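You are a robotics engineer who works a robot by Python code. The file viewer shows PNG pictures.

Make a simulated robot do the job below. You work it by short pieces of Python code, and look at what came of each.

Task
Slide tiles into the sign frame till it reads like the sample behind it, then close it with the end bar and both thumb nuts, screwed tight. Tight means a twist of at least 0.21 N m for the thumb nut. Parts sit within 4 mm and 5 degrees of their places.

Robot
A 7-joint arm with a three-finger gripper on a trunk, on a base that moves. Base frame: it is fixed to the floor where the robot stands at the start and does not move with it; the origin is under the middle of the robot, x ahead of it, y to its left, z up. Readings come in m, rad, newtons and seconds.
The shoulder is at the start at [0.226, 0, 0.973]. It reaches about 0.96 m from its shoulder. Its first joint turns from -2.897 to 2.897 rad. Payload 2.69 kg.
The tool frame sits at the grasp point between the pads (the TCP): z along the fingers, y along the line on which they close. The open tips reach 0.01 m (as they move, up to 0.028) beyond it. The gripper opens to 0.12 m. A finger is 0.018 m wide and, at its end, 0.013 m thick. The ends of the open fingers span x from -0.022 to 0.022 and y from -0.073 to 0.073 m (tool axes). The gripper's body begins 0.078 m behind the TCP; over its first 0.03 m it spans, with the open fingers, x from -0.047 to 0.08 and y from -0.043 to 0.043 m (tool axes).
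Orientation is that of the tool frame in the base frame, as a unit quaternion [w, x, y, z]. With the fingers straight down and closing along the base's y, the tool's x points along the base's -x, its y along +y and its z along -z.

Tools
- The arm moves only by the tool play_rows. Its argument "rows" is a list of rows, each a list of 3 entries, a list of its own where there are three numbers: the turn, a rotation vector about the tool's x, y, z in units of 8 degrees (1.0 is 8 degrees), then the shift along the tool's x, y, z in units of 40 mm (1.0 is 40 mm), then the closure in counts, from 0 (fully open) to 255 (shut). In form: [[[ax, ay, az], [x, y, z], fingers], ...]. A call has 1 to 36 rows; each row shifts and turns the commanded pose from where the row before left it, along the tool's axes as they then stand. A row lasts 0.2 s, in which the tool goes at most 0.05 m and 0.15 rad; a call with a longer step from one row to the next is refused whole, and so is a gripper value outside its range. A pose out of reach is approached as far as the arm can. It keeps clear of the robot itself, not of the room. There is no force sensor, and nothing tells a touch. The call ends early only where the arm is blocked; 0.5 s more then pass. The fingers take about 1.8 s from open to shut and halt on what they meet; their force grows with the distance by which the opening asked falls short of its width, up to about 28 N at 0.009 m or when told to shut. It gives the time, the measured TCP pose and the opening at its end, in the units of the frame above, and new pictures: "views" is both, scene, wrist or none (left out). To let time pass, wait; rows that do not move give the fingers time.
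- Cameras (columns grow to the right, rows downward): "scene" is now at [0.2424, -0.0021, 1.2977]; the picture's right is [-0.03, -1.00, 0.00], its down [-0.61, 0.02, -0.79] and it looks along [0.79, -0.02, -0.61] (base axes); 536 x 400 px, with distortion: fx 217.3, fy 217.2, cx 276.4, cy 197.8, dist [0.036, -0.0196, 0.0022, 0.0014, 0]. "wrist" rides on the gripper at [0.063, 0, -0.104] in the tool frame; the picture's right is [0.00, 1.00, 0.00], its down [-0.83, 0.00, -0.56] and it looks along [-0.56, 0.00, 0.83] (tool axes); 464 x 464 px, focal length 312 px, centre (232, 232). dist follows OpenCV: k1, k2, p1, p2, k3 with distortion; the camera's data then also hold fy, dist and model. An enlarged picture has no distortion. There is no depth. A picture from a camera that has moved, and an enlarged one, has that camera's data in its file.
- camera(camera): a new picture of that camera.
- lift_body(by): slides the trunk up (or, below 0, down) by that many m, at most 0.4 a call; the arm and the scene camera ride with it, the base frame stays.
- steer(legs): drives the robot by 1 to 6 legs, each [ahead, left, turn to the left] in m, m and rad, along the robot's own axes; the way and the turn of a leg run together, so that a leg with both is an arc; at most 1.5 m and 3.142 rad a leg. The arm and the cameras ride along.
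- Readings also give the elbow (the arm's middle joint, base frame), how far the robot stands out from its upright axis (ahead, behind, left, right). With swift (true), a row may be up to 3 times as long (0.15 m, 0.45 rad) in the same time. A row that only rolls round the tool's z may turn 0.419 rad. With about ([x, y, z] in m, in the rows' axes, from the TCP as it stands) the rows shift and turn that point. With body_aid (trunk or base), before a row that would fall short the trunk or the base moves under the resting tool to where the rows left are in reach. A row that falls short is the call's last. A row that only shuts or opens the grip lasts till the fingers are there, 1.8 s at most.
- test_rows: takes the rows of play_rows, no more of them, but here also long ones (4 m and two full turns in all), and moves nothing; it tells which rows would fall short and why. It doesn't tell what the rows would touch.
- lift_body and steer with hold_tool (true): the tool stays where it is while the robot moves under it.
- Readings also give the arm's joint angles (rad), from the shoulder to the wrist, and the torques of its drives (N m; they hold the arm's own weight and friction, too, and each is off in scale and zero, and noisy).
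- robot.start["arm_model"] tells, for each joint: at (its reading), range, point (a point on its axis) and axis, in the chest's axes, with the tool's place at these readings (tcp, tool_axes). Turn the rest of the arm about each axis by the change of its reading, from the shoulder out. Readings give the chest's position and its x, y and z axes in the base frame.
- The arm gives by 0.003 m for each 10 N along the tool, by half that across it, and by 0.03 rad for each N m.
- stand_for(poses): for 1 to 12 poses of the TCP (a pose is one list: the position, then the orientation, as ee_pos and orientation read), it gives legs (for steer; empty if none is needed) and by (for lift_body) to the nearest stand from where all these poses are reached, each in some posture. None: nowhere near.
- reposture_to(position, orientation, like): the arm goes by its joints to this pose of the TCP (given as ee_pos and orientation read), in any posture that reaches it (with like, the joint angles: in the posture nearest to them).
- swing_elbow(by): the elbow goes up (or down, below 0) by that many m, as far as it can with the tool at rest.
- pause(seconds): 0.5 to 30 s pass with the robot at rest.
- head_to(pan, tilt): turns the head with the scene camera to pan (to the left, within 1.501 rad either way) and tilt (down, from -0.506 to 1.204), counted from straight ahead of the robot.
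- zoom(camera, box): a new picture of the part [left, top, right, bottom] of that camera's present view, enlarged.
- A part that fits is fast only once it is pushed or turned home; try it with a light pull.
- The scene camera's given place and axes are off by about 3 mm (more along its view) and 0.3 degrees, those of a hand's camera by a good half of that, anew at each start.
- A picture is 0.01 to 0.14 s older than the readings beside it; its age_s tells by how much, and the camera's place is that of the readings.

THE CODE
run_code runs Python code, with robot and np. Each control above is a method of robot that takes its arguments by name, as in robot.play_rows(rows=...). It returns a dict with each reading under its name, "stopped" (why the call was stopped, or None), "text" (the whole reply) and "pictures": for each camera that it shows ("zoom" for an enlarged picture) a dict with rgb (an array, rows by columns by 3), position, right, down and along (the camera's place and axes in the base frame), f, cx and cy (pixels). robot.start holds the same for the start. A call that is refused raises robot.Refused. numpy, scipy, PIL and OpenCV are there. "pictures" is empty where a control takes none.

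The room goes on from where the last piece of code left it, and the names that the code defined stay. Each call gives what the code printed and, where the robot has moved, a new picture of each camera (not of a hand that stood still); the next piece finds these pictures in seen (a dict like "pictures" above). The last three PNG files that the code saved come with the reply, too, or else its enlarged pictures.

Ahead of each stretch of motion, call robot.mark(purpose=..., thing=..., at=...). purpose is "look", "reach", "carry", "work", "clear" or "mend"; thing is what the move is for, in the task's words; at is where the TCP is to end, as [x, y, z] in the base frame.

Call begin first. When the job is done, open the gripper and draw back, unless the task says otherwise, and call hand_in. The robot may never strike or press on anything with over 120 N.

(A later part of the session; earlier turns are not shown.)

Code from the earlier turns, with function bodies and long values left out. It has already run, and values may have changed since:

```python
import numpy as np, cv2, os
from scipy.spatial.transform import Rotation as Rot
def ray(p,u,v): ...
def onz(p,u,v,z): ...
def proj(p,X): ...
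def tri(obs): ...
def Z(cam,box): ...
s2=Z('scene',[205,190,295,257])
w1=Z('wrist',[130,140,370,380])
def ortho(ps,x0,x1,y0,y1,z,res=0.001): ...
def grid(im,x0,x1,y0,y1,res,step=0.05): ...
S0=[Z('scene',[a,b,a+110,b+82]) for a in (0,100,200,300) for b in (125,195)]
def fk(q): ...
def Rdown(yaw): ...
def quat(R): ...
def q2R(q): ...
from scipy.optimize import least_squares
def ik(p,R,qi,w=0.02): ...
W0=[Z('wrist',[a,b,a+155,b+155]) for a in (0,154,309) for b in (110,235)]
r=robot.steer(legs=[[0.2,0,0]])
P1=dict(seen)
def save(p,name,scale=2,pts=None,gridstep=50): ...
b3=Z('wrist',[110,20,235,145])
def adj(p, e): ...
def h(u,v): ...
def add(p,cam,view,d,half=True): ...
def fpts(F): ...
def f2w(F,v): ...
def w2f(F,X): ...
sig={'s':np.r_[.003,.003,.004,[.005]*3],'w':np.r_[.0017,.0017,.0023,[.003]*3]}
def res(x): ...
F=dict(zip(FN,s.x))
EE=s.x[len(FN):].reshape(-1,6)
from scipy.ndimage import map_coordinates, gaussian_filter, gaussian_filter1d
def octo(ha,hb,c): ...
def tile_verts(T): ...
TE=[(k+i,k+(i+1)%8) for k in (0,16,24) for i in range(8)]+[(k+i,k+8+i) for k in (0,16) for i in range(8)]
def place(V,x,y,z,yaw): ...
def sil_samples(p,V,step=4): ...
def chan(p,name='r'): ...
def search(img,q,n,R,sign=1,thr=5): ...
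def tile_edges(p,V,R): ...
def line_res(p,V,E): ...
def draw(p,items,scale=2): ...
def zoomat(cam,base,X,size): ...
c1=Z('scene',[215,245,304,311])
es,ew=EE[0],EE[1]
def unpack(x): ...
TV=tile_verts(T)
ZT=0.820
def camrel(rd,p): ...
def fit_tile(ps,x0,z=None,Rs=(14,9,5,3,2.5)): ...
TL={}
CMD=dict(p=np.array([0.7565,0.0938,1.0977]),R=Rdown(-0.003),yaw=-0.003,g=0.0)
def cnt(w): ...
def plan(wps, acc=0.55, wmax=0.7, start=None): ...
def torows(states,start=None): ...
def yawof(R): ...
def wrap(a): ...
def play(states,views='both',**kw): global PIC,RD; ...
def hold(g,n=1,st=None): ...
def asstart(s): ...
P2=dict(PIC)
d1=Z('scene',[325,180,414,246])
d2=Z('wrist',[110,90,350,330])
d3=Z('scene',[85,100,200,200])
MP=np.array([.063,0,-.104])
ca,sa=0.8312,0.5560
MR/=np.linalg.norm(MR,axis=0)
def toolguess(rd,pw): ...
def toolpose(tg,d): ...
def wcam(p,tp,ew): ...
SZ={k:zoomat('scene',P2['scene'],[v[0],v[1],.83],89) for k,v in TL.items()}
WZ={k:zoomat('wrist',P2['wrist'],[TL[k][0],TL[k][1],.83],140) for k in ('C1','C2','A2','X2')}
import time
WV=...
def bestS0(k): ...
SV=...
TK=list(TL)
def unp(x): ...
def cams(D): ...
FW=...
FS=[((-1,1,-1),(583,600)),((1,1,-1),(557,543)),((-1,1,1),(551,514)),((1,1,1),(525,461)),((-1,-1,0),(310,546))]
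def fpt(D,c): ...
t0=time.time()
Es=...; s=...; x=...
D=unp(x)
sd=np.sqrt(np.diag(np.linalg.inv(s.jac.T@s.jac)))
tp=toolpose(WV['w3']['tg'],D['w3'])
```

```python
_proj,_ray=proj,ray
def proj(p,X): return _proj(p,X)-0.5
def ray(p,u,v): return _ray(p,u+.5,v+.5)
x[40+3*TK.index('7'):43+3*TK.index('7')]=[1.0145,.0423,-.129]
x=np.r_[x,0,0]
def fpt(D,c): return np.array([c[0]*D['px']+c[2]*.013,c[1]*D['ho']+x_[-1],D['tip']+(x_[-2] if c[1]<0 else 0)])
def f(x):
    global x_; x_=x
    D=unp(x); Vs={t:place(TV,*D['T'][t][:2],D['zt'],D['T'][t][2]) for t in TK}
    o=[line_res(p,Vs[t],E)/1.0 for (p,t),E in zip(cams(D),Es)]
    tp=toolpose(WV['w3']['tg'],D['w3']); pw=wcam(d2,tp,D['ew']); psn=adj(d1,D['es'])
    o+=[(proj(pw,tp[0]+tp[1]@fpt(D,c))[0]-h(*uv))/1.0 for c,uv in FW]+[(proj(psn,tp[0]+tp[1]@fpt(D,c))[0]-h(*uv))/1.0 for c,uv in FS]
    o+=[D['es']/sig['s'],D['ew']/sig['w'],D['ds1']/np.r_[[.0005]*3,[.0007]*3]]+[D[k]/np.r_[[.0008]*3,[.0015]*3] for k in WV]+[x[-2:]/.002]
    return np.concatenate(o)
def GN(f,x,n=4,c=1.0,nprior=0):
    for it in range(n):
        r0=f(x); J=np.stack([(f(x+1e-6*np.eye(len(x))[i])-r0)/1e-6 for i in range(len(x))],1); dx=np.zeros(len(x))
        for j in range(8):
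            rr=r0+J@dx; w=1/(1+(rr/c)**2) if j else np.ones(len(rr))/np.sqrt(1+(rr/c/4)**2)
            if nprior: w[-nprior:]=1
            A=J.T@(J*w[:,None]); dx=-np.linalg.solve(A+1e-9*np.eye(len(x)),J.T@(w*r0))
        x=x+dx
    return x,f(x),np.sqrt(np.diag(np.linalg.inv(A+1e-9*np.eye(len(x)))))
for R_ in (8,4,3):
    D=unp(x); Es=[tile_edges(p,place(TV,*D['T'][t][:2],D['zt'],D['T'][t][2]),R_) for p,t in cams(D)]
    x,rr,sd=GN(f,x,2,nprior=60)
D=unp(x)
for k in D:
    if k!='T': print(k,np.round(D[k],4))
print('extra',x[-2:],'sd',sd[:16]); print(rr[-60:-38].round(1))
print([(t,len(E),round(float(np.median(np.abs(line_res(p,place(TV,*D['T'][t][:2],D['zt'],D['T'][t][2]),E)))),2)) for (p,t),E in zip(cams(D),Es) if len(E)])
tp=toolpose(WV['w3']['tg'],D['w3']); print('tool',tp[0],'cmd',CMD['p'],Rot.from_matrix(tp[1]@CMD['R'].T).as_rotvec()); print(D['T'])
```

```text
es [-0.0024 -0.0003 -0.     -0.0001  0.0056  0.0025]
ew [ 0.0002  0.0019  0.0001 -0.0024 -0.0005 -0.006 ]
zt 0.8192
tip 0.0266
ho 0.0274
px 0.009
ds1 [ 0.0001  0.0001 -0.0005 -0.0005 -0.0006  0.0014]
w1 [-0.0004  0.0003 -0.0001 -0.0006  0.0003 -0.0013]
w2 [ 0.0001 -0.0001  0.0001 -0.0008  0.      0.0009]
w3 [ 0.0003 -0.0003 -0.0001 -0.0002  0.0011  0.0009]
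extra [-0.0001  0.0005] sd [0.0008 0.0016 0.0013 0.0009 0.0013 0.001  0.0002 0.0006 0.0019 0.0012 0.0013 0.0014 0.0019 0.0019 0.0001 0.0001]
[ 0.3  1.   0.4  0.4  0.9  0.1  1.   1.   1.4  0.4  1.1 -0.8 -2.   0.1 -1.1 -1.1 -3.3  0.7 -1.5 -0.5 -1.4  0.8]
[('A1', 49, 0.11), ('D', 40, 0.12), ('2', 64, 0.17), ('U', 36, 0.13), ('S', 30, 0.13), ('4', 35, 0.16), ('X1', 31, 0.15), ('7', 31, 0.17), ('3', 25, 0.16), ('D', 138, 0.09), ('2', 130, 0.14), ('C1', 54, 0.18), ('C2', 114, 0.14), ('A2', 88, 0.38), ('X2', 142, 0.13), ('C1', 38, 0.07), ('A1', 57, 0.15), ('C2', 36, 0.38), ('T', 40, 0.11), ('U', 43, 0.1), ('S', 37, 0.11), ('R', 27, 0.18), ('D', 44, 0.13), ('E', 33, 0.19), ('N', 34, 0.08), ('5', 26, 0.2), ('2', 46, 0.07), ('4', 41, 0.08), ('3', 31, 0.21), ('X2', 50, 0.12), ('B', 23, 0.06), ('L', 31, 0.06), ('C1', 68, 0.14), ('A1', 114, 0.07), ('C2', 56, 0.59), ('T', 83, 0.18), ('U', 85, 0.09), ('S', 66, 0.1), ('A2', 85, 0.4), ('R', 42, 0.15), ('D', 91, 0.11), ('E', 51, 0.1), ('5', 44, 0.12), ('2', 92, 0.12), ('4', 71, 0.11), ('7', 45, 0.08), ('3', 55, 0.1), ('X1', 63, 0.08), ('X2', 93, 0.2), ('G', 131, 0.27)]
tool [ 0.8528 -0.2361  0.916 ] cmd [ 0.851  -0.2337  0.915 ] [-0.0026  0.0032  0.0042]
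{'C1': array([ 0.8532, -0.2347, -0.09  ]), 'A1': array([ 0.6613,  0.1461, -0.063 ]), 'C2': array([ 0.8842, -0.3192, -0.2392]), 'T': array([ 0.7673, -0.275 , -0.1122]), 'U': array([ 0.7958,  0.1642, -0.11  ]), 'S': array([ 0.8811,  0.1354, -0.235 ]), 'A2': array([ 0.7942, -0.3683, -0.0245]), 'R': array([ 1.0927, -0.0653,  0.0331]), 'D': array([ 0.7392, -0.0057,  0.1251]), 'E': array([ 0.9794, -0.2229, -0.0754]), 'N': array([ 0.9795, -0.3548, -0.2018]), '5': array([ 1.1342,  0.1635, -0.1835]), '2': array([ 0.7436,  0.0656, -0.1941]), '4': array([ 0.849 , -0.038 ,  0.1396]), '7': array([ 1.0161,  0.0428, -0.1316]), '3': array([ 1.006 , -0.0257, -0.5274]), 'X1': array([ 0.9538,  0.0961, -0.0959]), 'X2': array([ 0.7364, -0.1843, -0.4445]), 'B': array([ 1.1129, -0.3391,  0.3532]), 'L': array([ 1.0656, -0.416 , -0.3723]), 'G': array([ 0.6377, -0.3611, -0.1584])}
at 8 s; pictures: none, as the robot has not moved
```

```python
ES,EW,ZT=D['es'].copy(),D['ew'].copy(),float(D['zt']); TL={k:v.copy() for k,v in D['T'].items()}
OFF=tp[0]-CMD['p']; YOFF=0.004
GO,GC=cnt(.050),cnt(.028)
x,y,a=TL['C1']
st=plan([dict(p=np.array([x,y,ZT+.018-.007+.028])-OFF,yaw=a-np.pi-YOFF,v=.10)])
st+=hold(st[-1][4],1,st[-1])+hold(GC,2,st[-1])
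play(st)
P3=dict(PIC)
e1=zoomat('scene',P3['scene'],[x,y,.84],89); e2=Z('wrist',[142,110,322,290])
save(e1,'e1.png');save(e2,'e2.png')
```

```text
t 9.9 cmd [ 0.8513 -0.2322  0.8573] read-cmd mm [ 1.7 -0.4  1.6] rot [-0.002  0.004  0.004] w 0.0341 stopped None
at 10 s; pictures: scene, wrist, e1.png, e2.png
```

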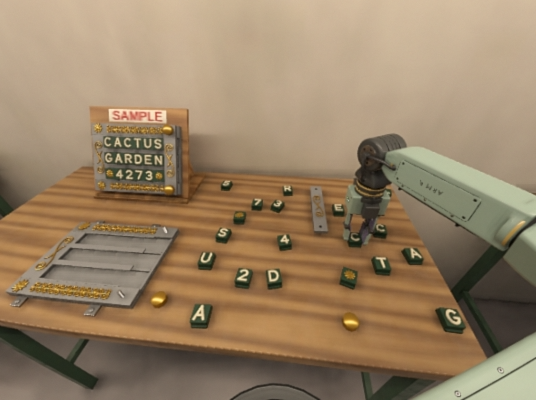

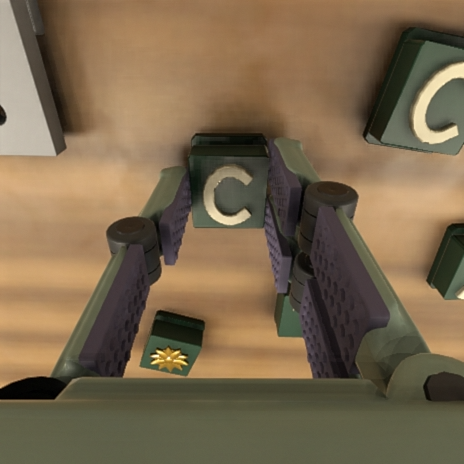

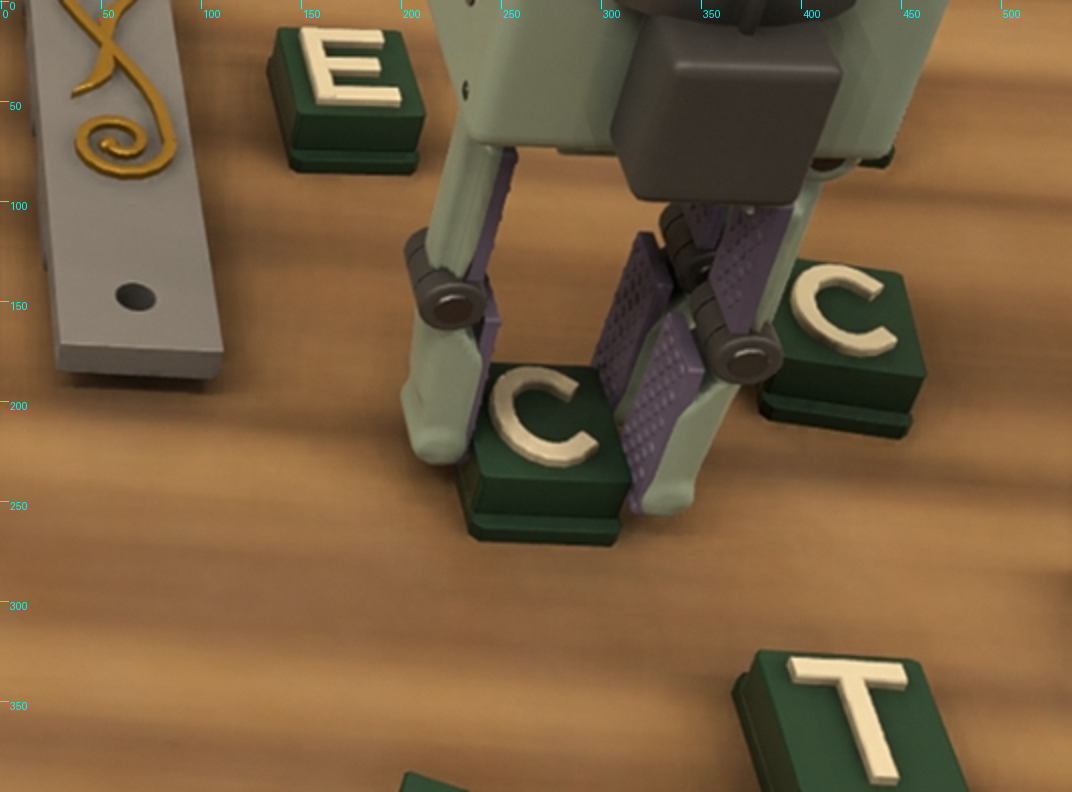

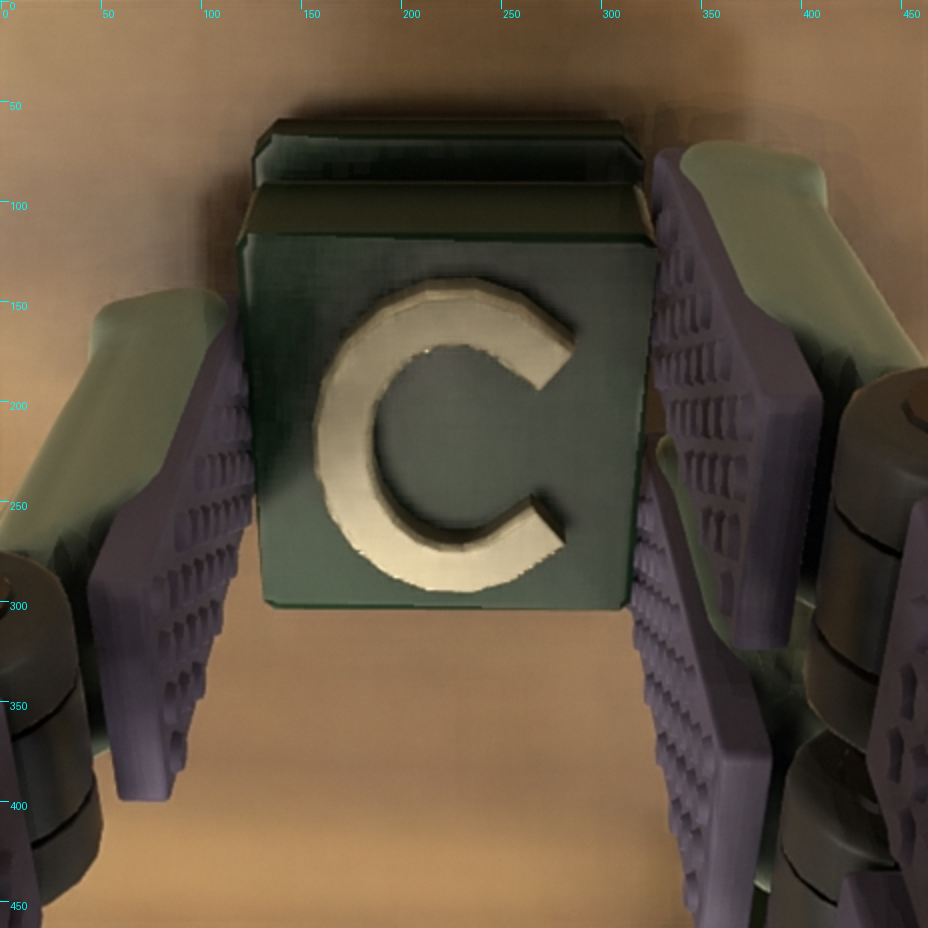

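```python
def gch(p):
    if 'g' not in p:
        im=p['rgb'].astype(float); p['g']=gaussian_filter((im[...,1]-(im[...,0]+im[...,2])/2)/(im.mean(2)+15)*300,0.9)
    return p['g']
def held_edges(p,V,R):
    out=[];rgb=p['rgb'].astype(int);H,W=rgb.shape[:2]
    px=lambda q:rgb[int(np.clip(round(q[1]),0,H-1)),int(np.clip(round(q[0]),0,W-1))]
    for i,j,q,n in sil_samples(p,V,3):
        co=px(q+(R+1)*n)
        if co[2]>co[1]+3 and co.mean()<130: m=search(gch(p),q,n,R,-1,4)
        else: m=search(chan(p),q,n,R,1,4)
        if m is None: continue
        ci,co=px(m-3*n),px(m+3*n)
        if ci[1]<ci[0]-3 or ci[0]>110 or co[1]>co[0]+3: continue
        out.append((i,j,*m))
    return np.array(out).reshape(-1,4)
FLIP=np.diag([1.,-1,-1]); I3=(np.zeros(3),np.eye(3))
def heldV(t,V=None): return (TV if V is None else V)@(Rot.from_rotvec(t[3:]).as_matrix()@FLIP).T+t[:3]
def fit_held(p,t0=(0,0.0005,.039,0,0,0),zs=.002,Rs=(14,8,4,3),show=None):
    pw=wcam(p,I3,EW); t=np.array(t0,float); t0=np.array(t0,float)
    for R_ in Rs:
        E=held_edges(pw,heldV(t),R_)
        t,rr,sd=GN(lambda t:np.r_[line_res(pw,heldV(t),E),(t-t0)/[.003,.002,zs,.008,.01,.01]],t,2,c=.7,nprior=6)
    if show: draw(pw,[(heldV(t),TE,E)]).save(show)
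    return t,len(E),np.median(np.abs(rr)),sd
print(fit_held(e2,show='e2.png'))
tg=toolguess(RD,P3['wrist']); print(tg[0],tg[0]-CMD['p'])
print(fit_tile([adj(e1,ES)],TL['C1'],Rs=(5,3,3))[:2])
# finger tip seen from the scene camera, on the tile's side plane
def onplane(p,u,v,X,n):
    o,d=ray(p,u,v); return o+d*((X-o)@n)/(d@n)
a=TL['C1'][2]; nb=np.array([-np.sin(a),np.cos(a),0]); 
print(onplane(adj(e1,ES),*h(630,509),np.r_[TL['C1'][:2],0]-.017*nb,nb))
```

```text
(array([-0.0006,  0.0001,  0.0389,  0.0089,  0.0123,  0.004 ]), 231, np.float64(0.328164731233346), array([0.0001, 0.0001, 0.0001, 0.0037, 0.0077, 0.0019]))
[ 0.8532 -0.2326  0.8589] [ 0.0019 -0.0004  0.0017]
(array([ 0.8533, -0.2349, -0.0945]), np.float64(0.14203083044021714))
[ 0.831  -0.2497  0.8312]
at 10 s; pictures: e2.png
```

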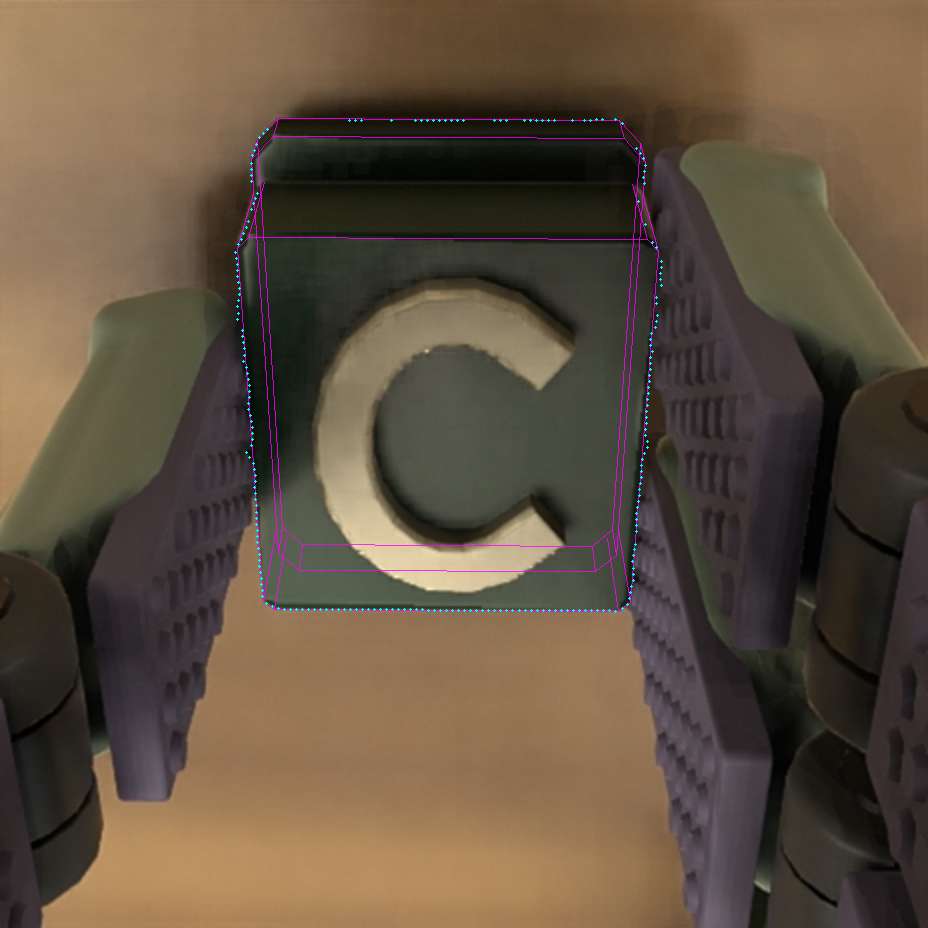

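```python
F={k:float(v) for k,v in F.items()}; F['wallz']=-.0035
def fmodel(F):
    p,c,o,le,H,W,lf,wl=F['pitch'],F['chan']/2,F['open']/2,F['lipend'],F['H'],F['W'],F['left'],F['wall']; rz,wz=F['ribz'],F['wallz']
    S=[] # (P0,P1,outward)
    def ea(a,b0,b1,z,s): S.append(((a,b0,z),(a,b1,z),(s,0,0)))
    def eb(b,a0,a1,z,s): S.append(((a0,b,z),(a1,b,z),(0,s,0)))
    for s in (1,-1):
        ea(s*H,0,W,0,s); eb(0,s*(p+c),s*H,0,-1); ea(s*(p+c),0,le,0,-s)
        ea(s*(p+o),le,lf,0,-s); ea(s*(p-o),le,lf,0,s); ea(s*o,le,lf,0,-s)
        eb(le,s*o,s*(p-o),0,-1); eb(le,s*(p+o),s*(p+c),0,-1)
        ea(s*c,wl,le-.004,rz,-s); ea(s*(p-c),wl,le-.004,rz,s)
    eb(W,-H,H,0,1); eb(0,-p-c,p+c,wz,-1)
    for k in (-1,0,1): eb(lf,k*p-o,k*p+o,0,-1); eb(wl,k*p-c,k*p+c,wz,1)
    S=np.array(S,float)
    return S[:,:2].reshape(-1,3),S[:,2]
def bch(p):
    if 'b' not in p: p['b']=gaussian_filter(p['rgb'][...,2].astype(float),0.7)
    return p['b']
def frame_edges(p,F,R,step=5,thr=2.5):
    V,N=fmodel(F); Vw=f2w(F,V); out=[]; rgb=p['rgb'].astype(int);H,W=rgb.shape[:2]
    px=lambda q:rgb[int(np.clip(round(q[1]),0,H-1)),int(np.clip(round(q[0]),0,W-1))]
    for k in range(len(N)):
        A,B=V[2*k],V[2*k+1]; L=np.linalg.norm(B-A); uv=proj(p,Vw[2*k:2*k+2]); n_=max(2,min(400,int(np.linalg.norm(uv[1]-uv[0])/step)))
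        t=np.linspace(.0008/L,1-.0008/L,n_); Q=A+t[:,None]*(B-A); q=proj(p,f2w(F,Q)); q2=proj(p,f2w(F,Q+.001*N[k]))
        d=uv[1]-uv[0]; d/=np.linalg.norm(d); n=np.array([d[1],-d[0]])
        if (q2[0]-q[0])@n<0: n=-n
        for qq in q:
            if not(3<qq[0]<W-3 and 3<qq[1]<H-3): continue
            m=search(bch(p),qq,n,R,-1,thr)
            if m is None: continue
            ci,co=px(m-2.5*n),px(m+2.5*n)
            if ci.mean()<70 or ci[2]<.68*ci[0] or ci[1]>ci[0]+3 or ci[2]>ci[1]+2 or co[1]>co[0]+3 or co[2]>co[1]+3: continue
            out.append((2*k,2*k+1,*m))
    return np.array(out).reshape(-1,4)
FE=[(2*k,2*k+1) for k in range(len(fmodel(F)[1]))]
FZ=[Z('scene',[l,t,l+89,t+66]) for l,t in ((100,212),(88,250),(2,245),(35,212))]
for p in FZ: bch(p)
F['z']=ZT+.016
keys=['x','y','yaw','H','W','pitch','chan','open','lipend','wall','left']
for R_ in (8,4,3):
    ps=[adj(p,ES) for p in FZ]; Es=[frame_edges(p,F,R_) for p in ps]
    def f(x):
        G=dict(F,**dict(zip(keys,x))); V=f2w(G,fmodel(G)[0]); return np.concatenate([line_res(p,V,E) for p,E in zip(ps,Es)])
    if R_==8:
        k0=keys; keys=keys[:3]; x,rr,sd=GN(f,np.array([F[k] for k in keys]),2); F.update(zip(keys,x)); keys=k0
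    else:
        x,rr,sd=GN(f,np.array([F[k] for k in keys]),2,c=.5); F.update(zip(keys,x))
print({k:round(float(v),5) for k,v in F.items()},np.median(np.abs(rr)),len(rr))
draw(ps[0],[(f2w(F,fmodel(F)[0]),FE,Es[0])]).save('f0.png')
```

```text
{'x': 0.79526, 'y': 0.28407, 'z': 0.83523, 'yaw': -0.12885, 'H': 0.11215, 'W': 0.30086, 'pitch': 0.05212, 'chan': 0.04551, 'open': 0.0383, 'lipend': 0.05258, 'wall': 0.00572, 'left': 0.25322, 'ribz': -0.00409, 'studa': 0.0946, 'studb': 0.02697, 'studh': 0.02115, 'base': -0.01613, 'wallz': -0.0035} 0.170623026160019 1909
at 10 s; pictures: f0.png
```

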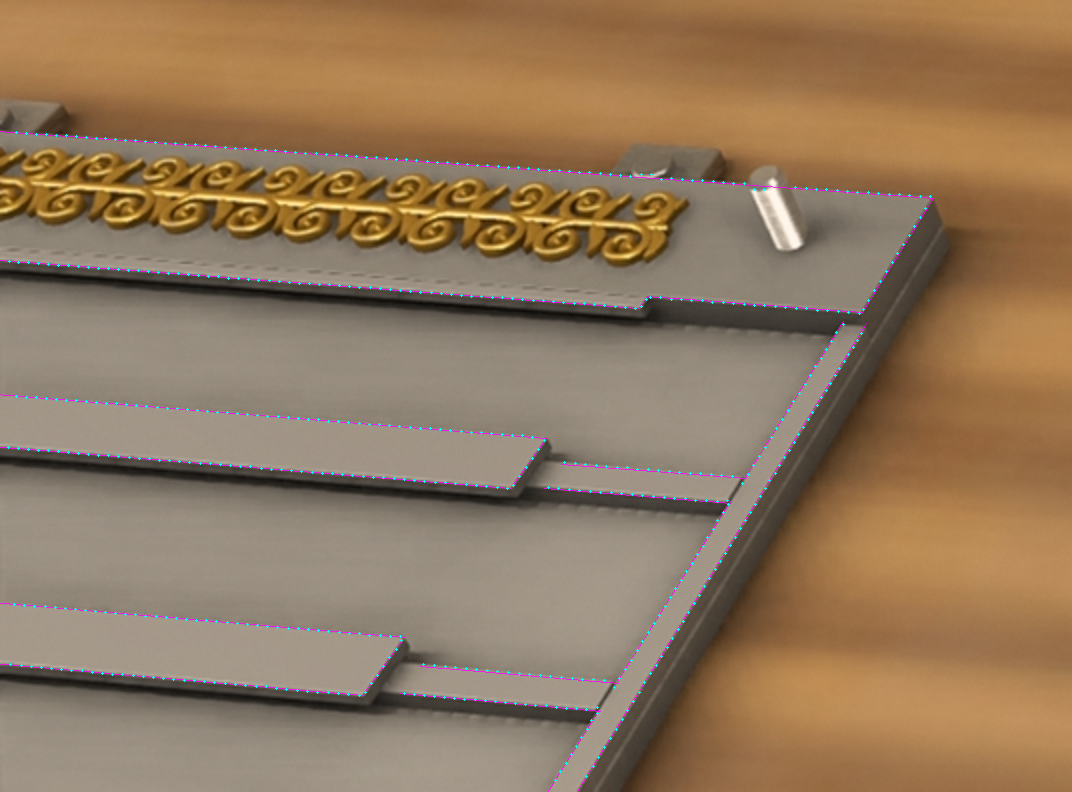

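```python
ua=f2w(F,[1,0,0])-f2w(F,[0,0,0]); ub=f2w(F,[0,1,0])-f2w(F,[0,0,0])
print('floor',[w2f(F,onplane(ps[0],*h(u,v),f2w(F,[aa,0,0]),ua)) for u,v,aa in ((700,324,F['pitch']+F['chan']/2),(600,505,F['chan']/2),(480,712,-F['chan']/2))])
print('lip underside',w2f(F,onplane(ps[0],*h(450,487),f2w(F,[F['open']/2,0,0]),ua)),w2f(F,onplane(ps[0],*h(517,495),f2w(F,[F['open']/2,0,0]),ua)))
ROW={1:F['pitch'],2:0,3:-F['pitch']}; BB=0.028
OFF=np.array([.0018,-.001,.0015])
def carry_states(row,start=None,ztile=.039,hover=.004,b=None):
    st=start or CMD; tgt=f2w(F,[ROW[row],BB if b is None else b,hover+ztile])-OFF; zc=0.905; yaw=F['yaw']-np.pi-YOFF
    return plan([dict(p=np.r_[st['p'][:2],zc],r=.03,v=.2),dict(p=np.r_[tgt[:2],zc],yaw=yaw,r=.022),dict(p=tgt,v=.12)],start=st)
st=carry_states(1); print(len(st))
robot.mark(purpose='carry',thing='tile C',at=[float(v) for v in st[-1][:3]-[0,0,.014]])
play(st); P4=dict(PIC)
e2=Z('wrist',[142,110,322,290]); e3=Z('wrist',[60,20,400,360]); e1=zoomat('scene',P4['scene'],f2w(F,[ROW[1],BB,0]),89)
save(e1,'e1.png');save(e3,'e3.png')
```

```text
floor [array([ 0.0749,  0.0424, -0.0085]), array([ 0.0228,  0.0374, -0.0087]), array([-0.0228,  0.0416, -0.0194])]
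lip underside [ 0.0191  0.0671 -0.0015] [ 0.0191  0.052  -0.0024]
15
t 13.4 cmd [0.8487 0.3061 0.8767] read-cmd mm [ 0.8 -0.4  0.3] rot [-0.002  0.004  0.007] w 0.0341 stopped None
at 13 s; pictures: scene, wrist, e1.png, e3.png
```

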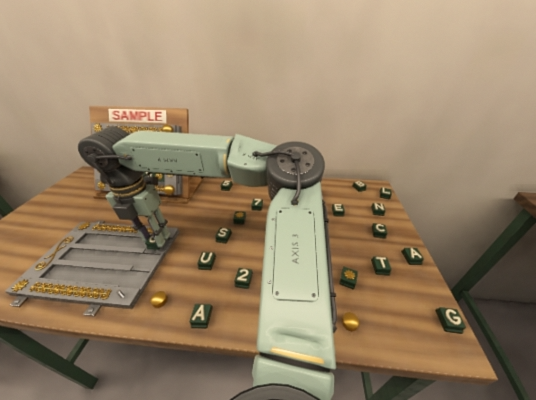

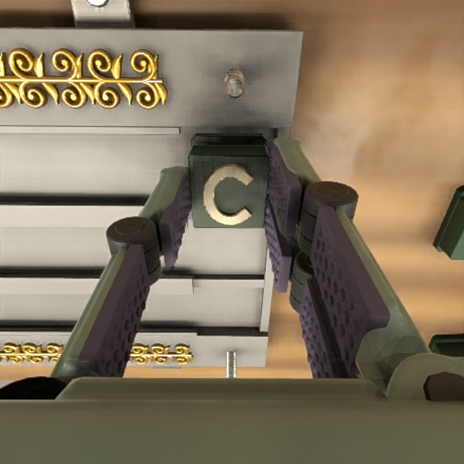

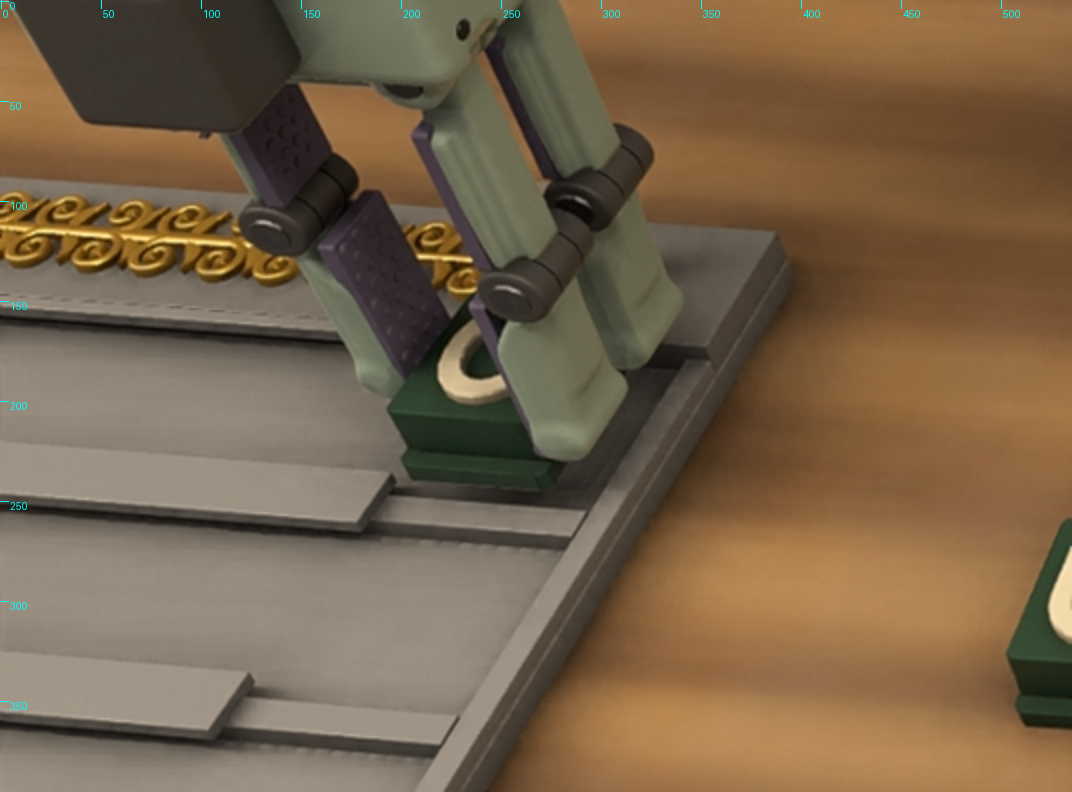

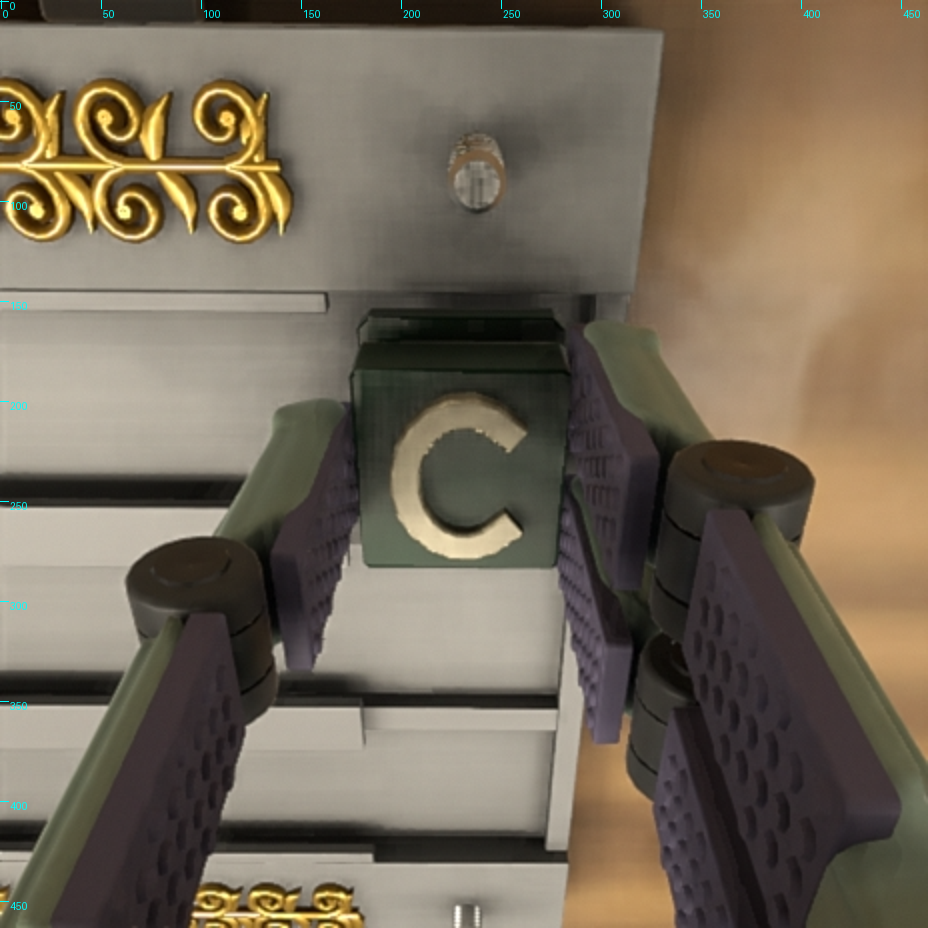

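```python
F['floor']=-.0086
def occl_ok(E,pw,polys):
    if len(E)==0: return E
    keep=[all(cv2.pointPolygonTest(pl,(float(e[2]),float(e[3])),True)<-3 for pl in polys) for e in E]
    return E[np.array(keep)]
def measure_bay(row,show=False,t0=(0,0.0002,.039,0.003,0.003,0.003),held=True):
    pa=Z('wrist',[142,110,322,290]); pb=Z('wrist',[60,20,400,360]); pc=zoomat('scene',PIC['scene'],f2w(F,[ROW[row],.035,0]),89)
    for p in (pa,pb,pc): chan(p);bch(p);gch(p)
    tg=toolguess(RD,PIC['wrist']); t0=np.array(t0); t=fit_held(pa,t0)[0] if held else t0
    x=np.r_[np.zeros(6),t,0,0]; FV=f2w(F,fmodel(F)[0])
    def U(x):
        tp=toolpose(tg,x[:6]); return wcam(pa,I3,EW),wcam(pb,tp,EW),adj(pc,ES+np.r_[0,0,0,x[12:14],0]),heldV(x[6:12]),heldV(x[6:12])@tp[1].T+tp[0],tp
    for R_ in (9,6,4,3,2.5):
        qa,qb,qc,Vt,Vw,tp=U(x)
        Ea=held_edges(qa,Vt,3) if held else np.zeros((0,4))
        Eb=occl_ok(frame_edges(qb,F,R_),qb,[cv2.convexHull(proj(qb,Vw).astype(np.float32))]); Ec=frame_edges(qc,F,min(R_,5))
        Ed=held_edges(qc,Vw,R_) if R_<5 and held else np.zeros((0,4))
        def f(x):
            qa,qb,qc,Vt,Vw,tp=U(x)
            return np.r_[line_res(qa,Vt,Ea)*.6,line_res(qb,FV,Eb),line_res(qc,FV,Ec),line_res(qc,Vw,Ed),x[:6]/np.r_[[.001]*3,[.002]*3],(x[6:12]-t0)/[.003,.001,.002,.004,.005,.004],x[12:]/.002]
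        x,rr,sd=GN(f,x,2,c=.6,nprior=14)
    qa,qb,qc,Vt,Vw,tp=U(x)
    c=w2f(F,tp[0]+tp[1]@x[6:9]); Rt=tp[1]@Rot.from_rotvec(x[9:12]).as_matrix()@FLIP
    ang=Rot.from_matrix(Rot.from_euler('z',-F['yaw']).as_matrix()@Rt).as_rotvec()
    med=lambda p,V,E:(len(E),round(float(np.median(np.abs(line_res(p,V,E)))),2) if len(E) else None)
    print('tile vs bay mm: a %.2f b %.2f z %.2f'%((c[0]-ROW[row])*1e3,c[1]*1e3,c[2]*1e3),'ang',ang.round(4),'in hand',(x[6:9]*1e3).round(2),x[9:12].round(3),'tool-cmd',((tp[0]-CMD['p'])*1e3).round(2),Rot.from_matrix(tp[1]@CMD['R'].T).as_rotvec().round(4),med(qa,Vt,Ea),med(qb,FV,Eb),med(qc,FV,Ec),med(qc,Vw,Ed))
    if show:
        draw(qb,[(FV,FE,Eb),(Vw,[],None)]).save('m1.png'); draw(qc,[(FV,FE,Ec),(Vw,TE,Ed)]).save('m2.png')
    return dict(c=c,ang=ang,t=x[6:12],tp=tp,x=x)
M=measure_bay(1,True)
```

```text
tile vs bay mm: a -1.10 b 29.10 z 3.22 ang [ 0.0017 -0.0017  0.0012] in hand [-0.6   0.16 38.86] [0.006 0.002 0.003] tool-cmd [1.48 0.47 0.57] [-0.004   0.0004  0.008 ] (272, 0.34) (343, 0.28) (390, 0.18) (52, 0.38)
at 13 s; pictures: m1.png, m2.png
```

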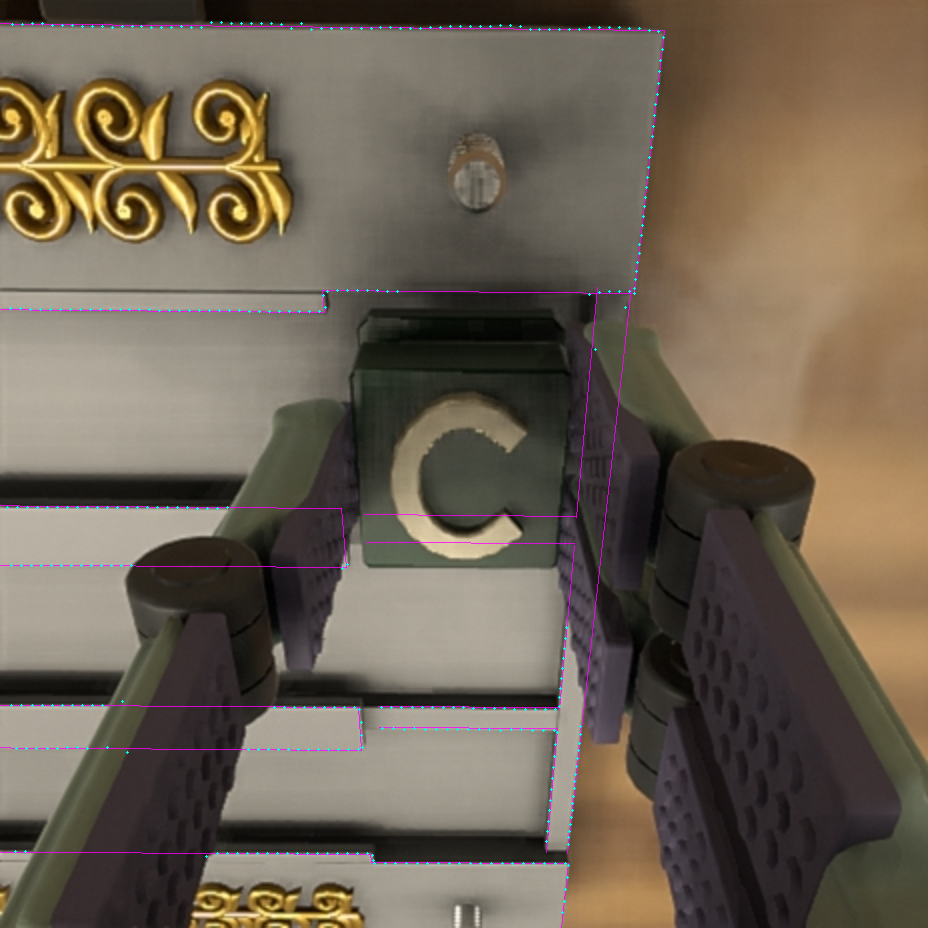

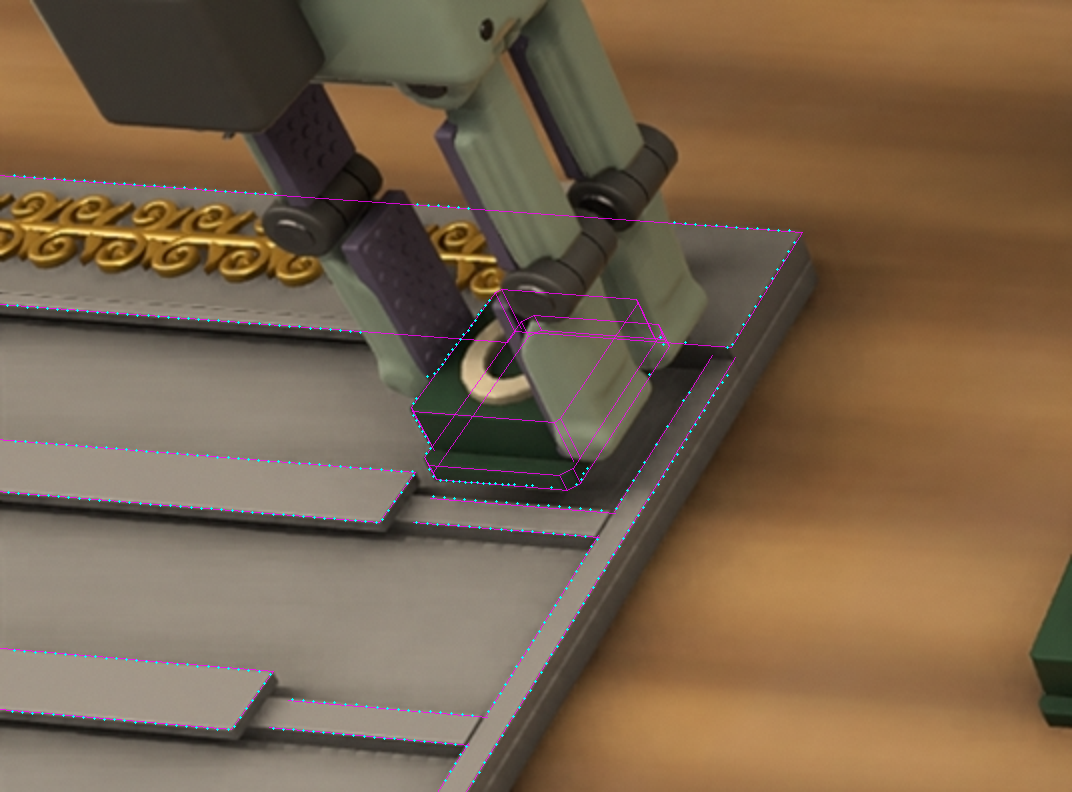

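```python
def down_wps(M,row,press=.0004):
    c=M['c']; p=CMD['p']+ua*(ROW[row]-c[0]); yaw=CMD['yaw']-M['ang'][2]
    return [dict(p=p+[0,0,-min(.0015,max(c[2]-.0015,0.0002))],yaw=yaw,v=.02),dict(p=p+[0,0,F['floor']-press-c[2]],v=.03)]
st=plan(down_wps(M,1)); print([ (s[:3]-CMD['p']).round(4) for s in st])
play(st); M2=measure_bay(1,True,t0=M['t'])
```

```text
[array([ 0.0011, -0.0001, -0.0029]), array([ 0.0011, -0.0001, -0.0077]), array([ 0.0011, -0.0001, -0.0122])]
t 14.2 cmd [0.8498 0.306  0.8645] read-cmd mm [ 1.3 -0.5  1.9] rot [-0.002  0.002 -0.004] w 0.0341 stopped None
tile vs bay mm: a 0.43 b 27.86 z -8.36 ang [ 0.0034 -0.0021 -0.0067] in hand [-0.69  0.12 39.07] [0.007 0.002 0.003] tool-cmd [ 1.84 -0.88  1.42] [-0.0037  0.0007  0.0011] (195, 0.24) (315, 0.29) (354, 0.17) (31, 0.33)
at 14 s; pictures: scene, wrist, m1.png, m2.png
```

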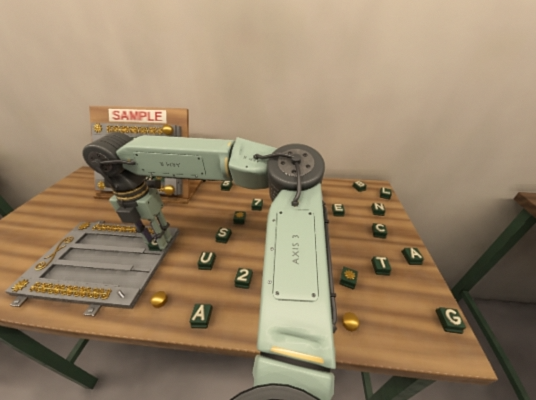

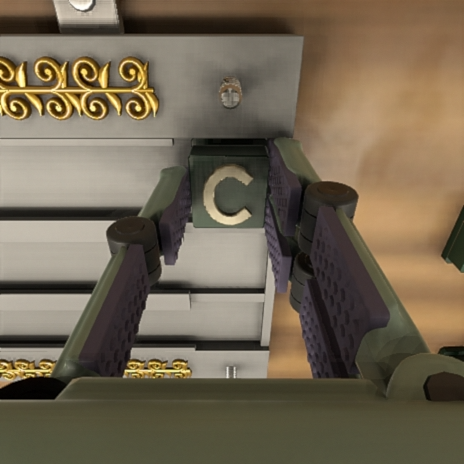

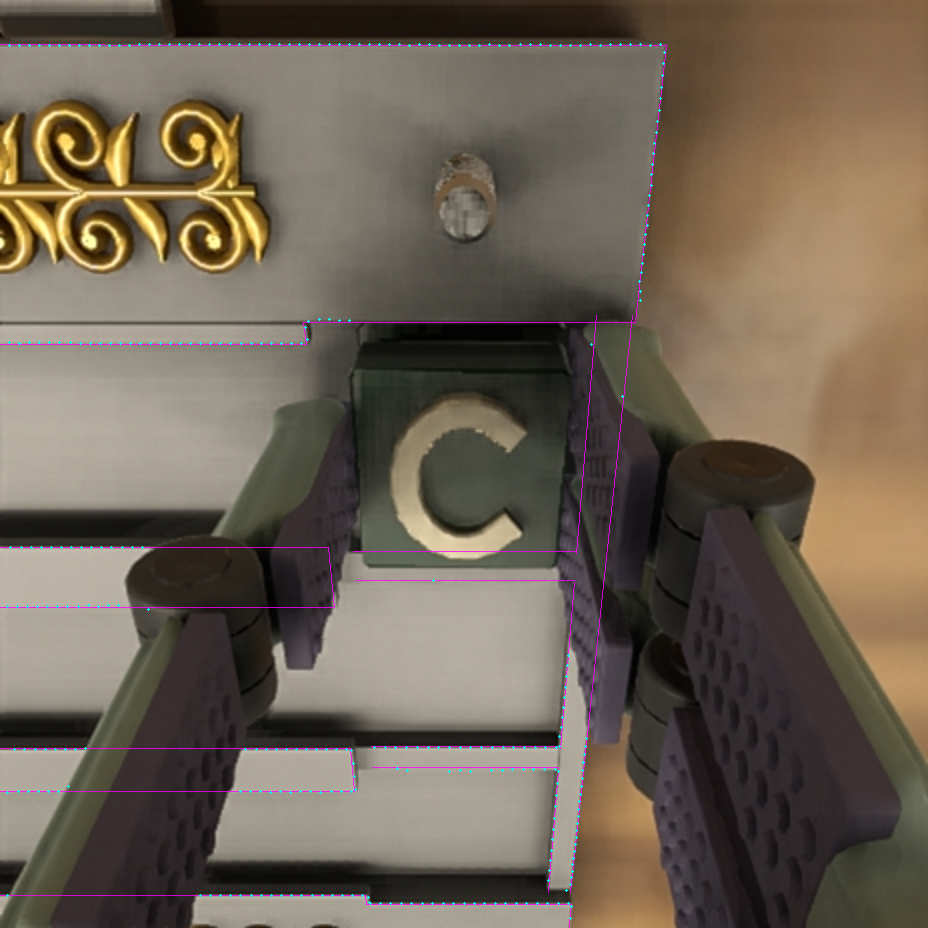

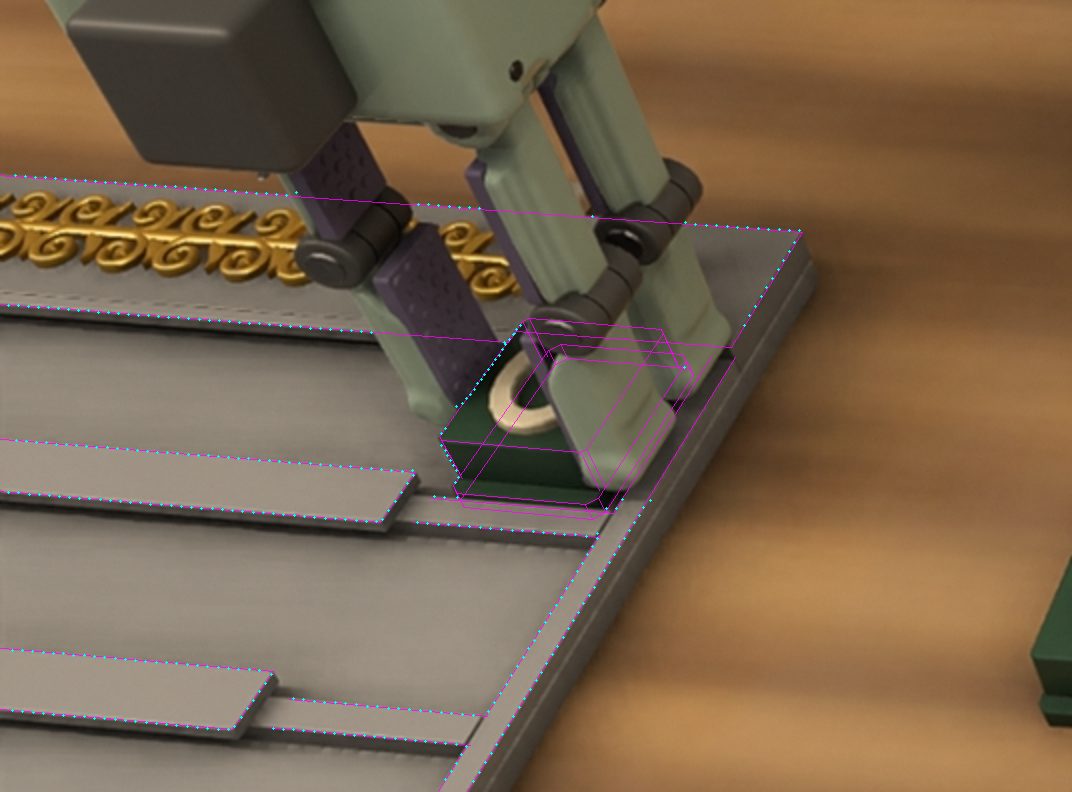

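```python
c=M2['c']; tgt=CMD['p']+ub*(.080-c[1])-ua*.0003+[0,0,-.0002]
robot.mark(purpose='work',thing='tile C',at=[float(v) for v in tgt])
st=plan([dict(p=tgt,v=.06)]); print(len(st))
play(st); M3=measure_bay(1,True,t0=M['t'])
```

```text
5
t 15.7 cmd [0.8562 0.3578 0.8643] read-cmd mm [ 0.9 -1.2  2.3] rot [-0.002  0.002 -0.002] w 0.0341 stopped None
tile vs bay mm: a -0.40 b 78.64 z -8.75 ang [ 0.0049 -0.0038 -0.0113] in hand [-0.46  0.13 38.71] [0.007 0.002 0.003] tool-cmd [ 0.84 -2.19  0.88] [-0.002  -0.001  -0.0029] (196, 0.21) (379, 0.24) (373, 0.18) (27, 0.51)
at 16 s; pictures: scene, wrist, m1.png, m2.png
```

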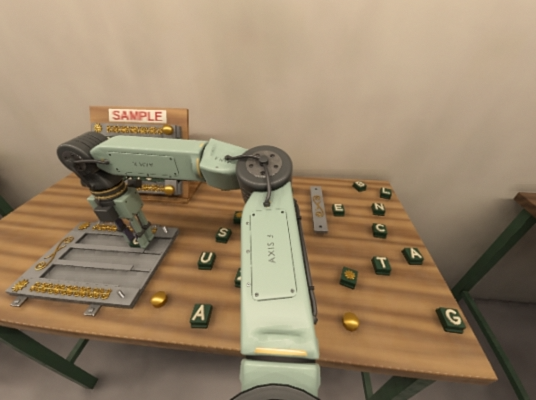

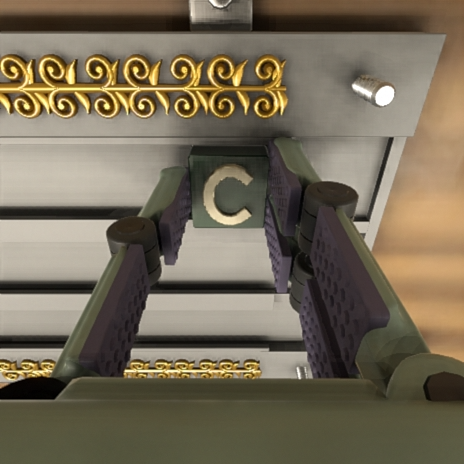

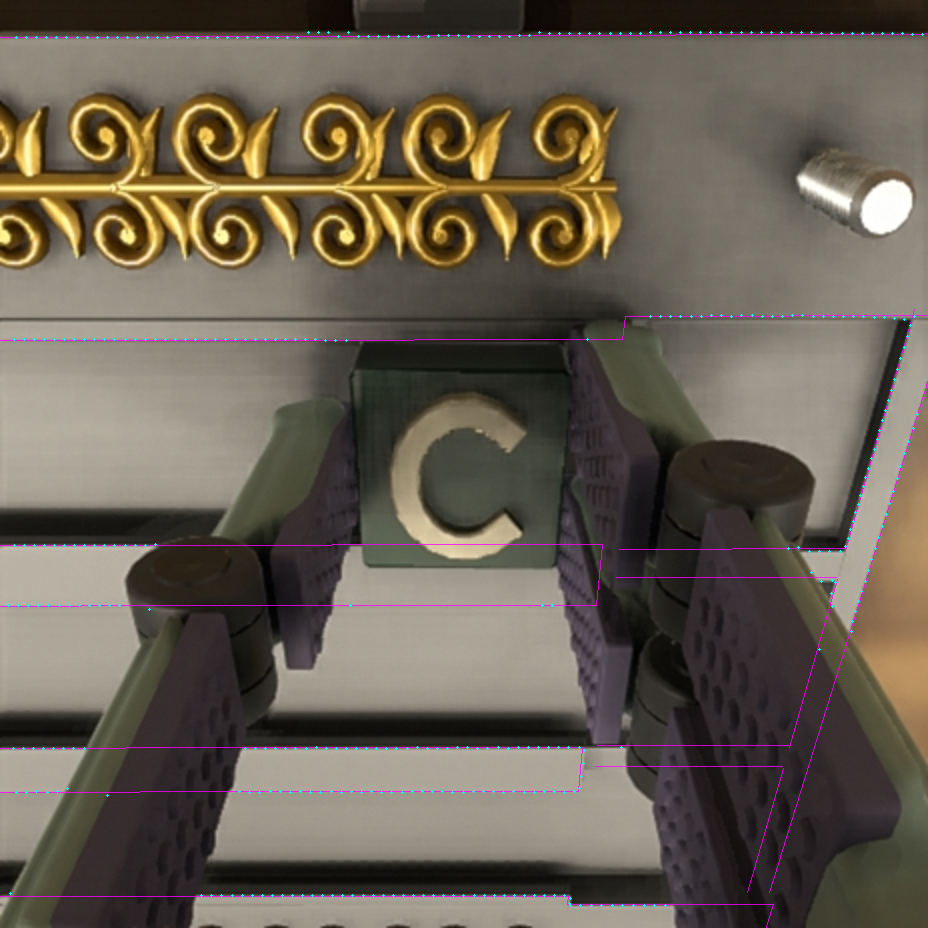

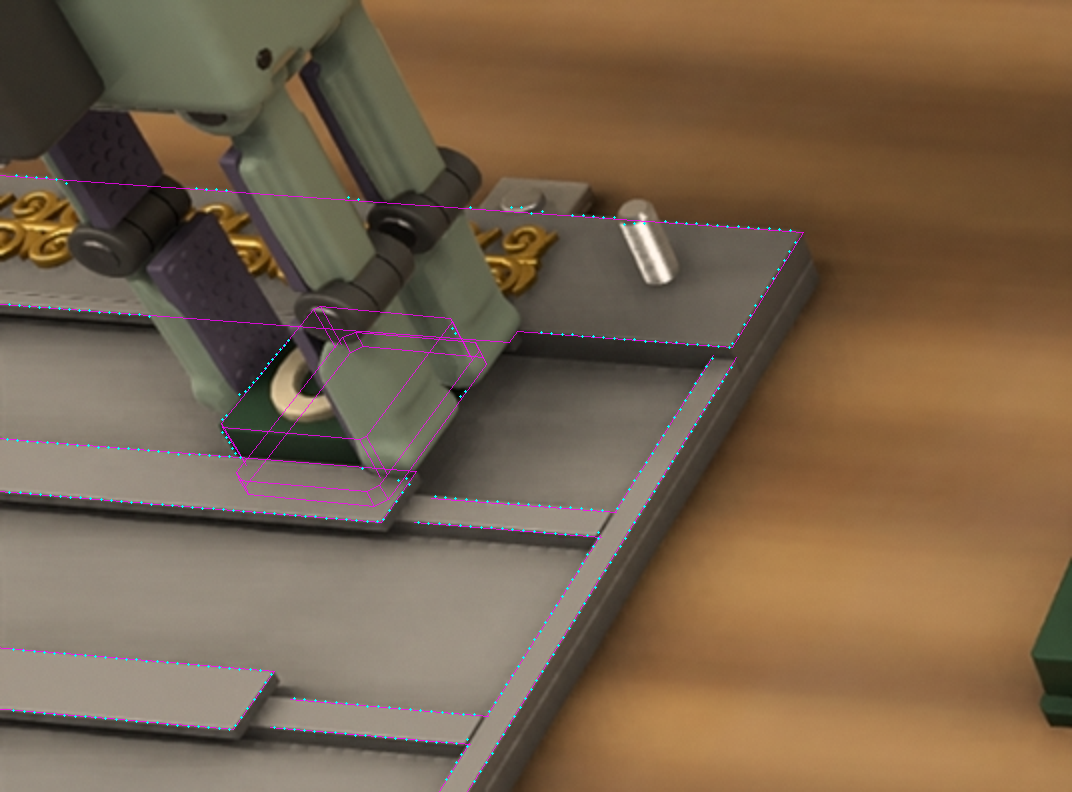

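```python
OFF=np.array([.0018,-.0012,.0014]); YOFF=0.003; GR=cnt(.041)
def L(p): return [float(round(v,4)) for v in p]
def reach_states(k,start=None,release=True):
    st=start or CMD; x,y,a=TL[k]; g=np.array([x,y,ZT+.039])-OFF; zc=.898; yaw=a-np.pi-YOFF
    s0=np.r_[st['p'],st['yaw'],GR]; pre=hold(GR,1,s0) if release else []
    S=plan([dict(p=np.r_[st['p'][:2],zc],r=.022,v=.18),dict(p=np.r_[g[:2],zc],yaw=yaw,g=GO,r=.022),dict(p=g,v=.10)],start=asstart(s0))
    return pre,S+hold(GO,1,S[-1])+hold(GC,2,S[-1])
def fetch(k,row,release=True,name=None,**kw):
    name=name or 'tile '+('star' if k[0]=='X' else k[0])
    pre,S=reach_states(k,release=release); C=carry_states(row,start=asstart(S[-1]))
    t=robot.test_rows(rows=torows(pre+S)[:36])['text']
    if 'every row is in reach' not in t and not kw: print(t); return None
    if pre:
        robot.mark(purpose='clear',thing='tile in the sign frame',at=L(S[1][:3])); play(pre,views='none')
    robot.mark(purpose='reach',thing=name,at=L(S[-1][:3])); play(S,views='none',**kw)
    assert .031<RD['gripper_width']<.037, RD['gripper_width']
    robot.mark(purpose='carry',thing=name,at=L(C[-1][:3]-[0,0,.012])); play(C)
    return measure_bay(row)
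M=fetch('A1',1)
```

```text
t 16.2 cmd [0.8562 0.3578 0.8643] read-cmd mm [ 1.  -0.7  2.3] rot [ 0.     0.004 -0.002] w 0.0404 stopped None
t 19.5 cmd [0.6595 0.1473 0.8568] read-cmd mm [ 0.1 -0.5  2.4] rot [ 0.006  0.002 -0.   ] w 0.0337 stopped None
t 21.9 cmd [0.8487 0.3063 0.8768] read-cmd mm [ 1.  -3.3  0.2] rot [ 0.002 -0.002  0.004] w 0.0337 stopped None
tile vs bay mm: a 0.96 b 26.36 z 1.98 ang [ 0.0041 -0.0047  0.0003] in hand [ 0.5   0.18 38.74] [0.003 0.001 0.003] tool-cmd [ 1.92 -2.72 -0.88] [ 0.0004 -0.0037  0.006 ] (198, 0.33) (318, 0.25) (362, 0.19) (44, 0.84)
at 22 s; pictures: scene, wrist, 129_zoom.png, 130_zoom.png, 131_zoom.png
```

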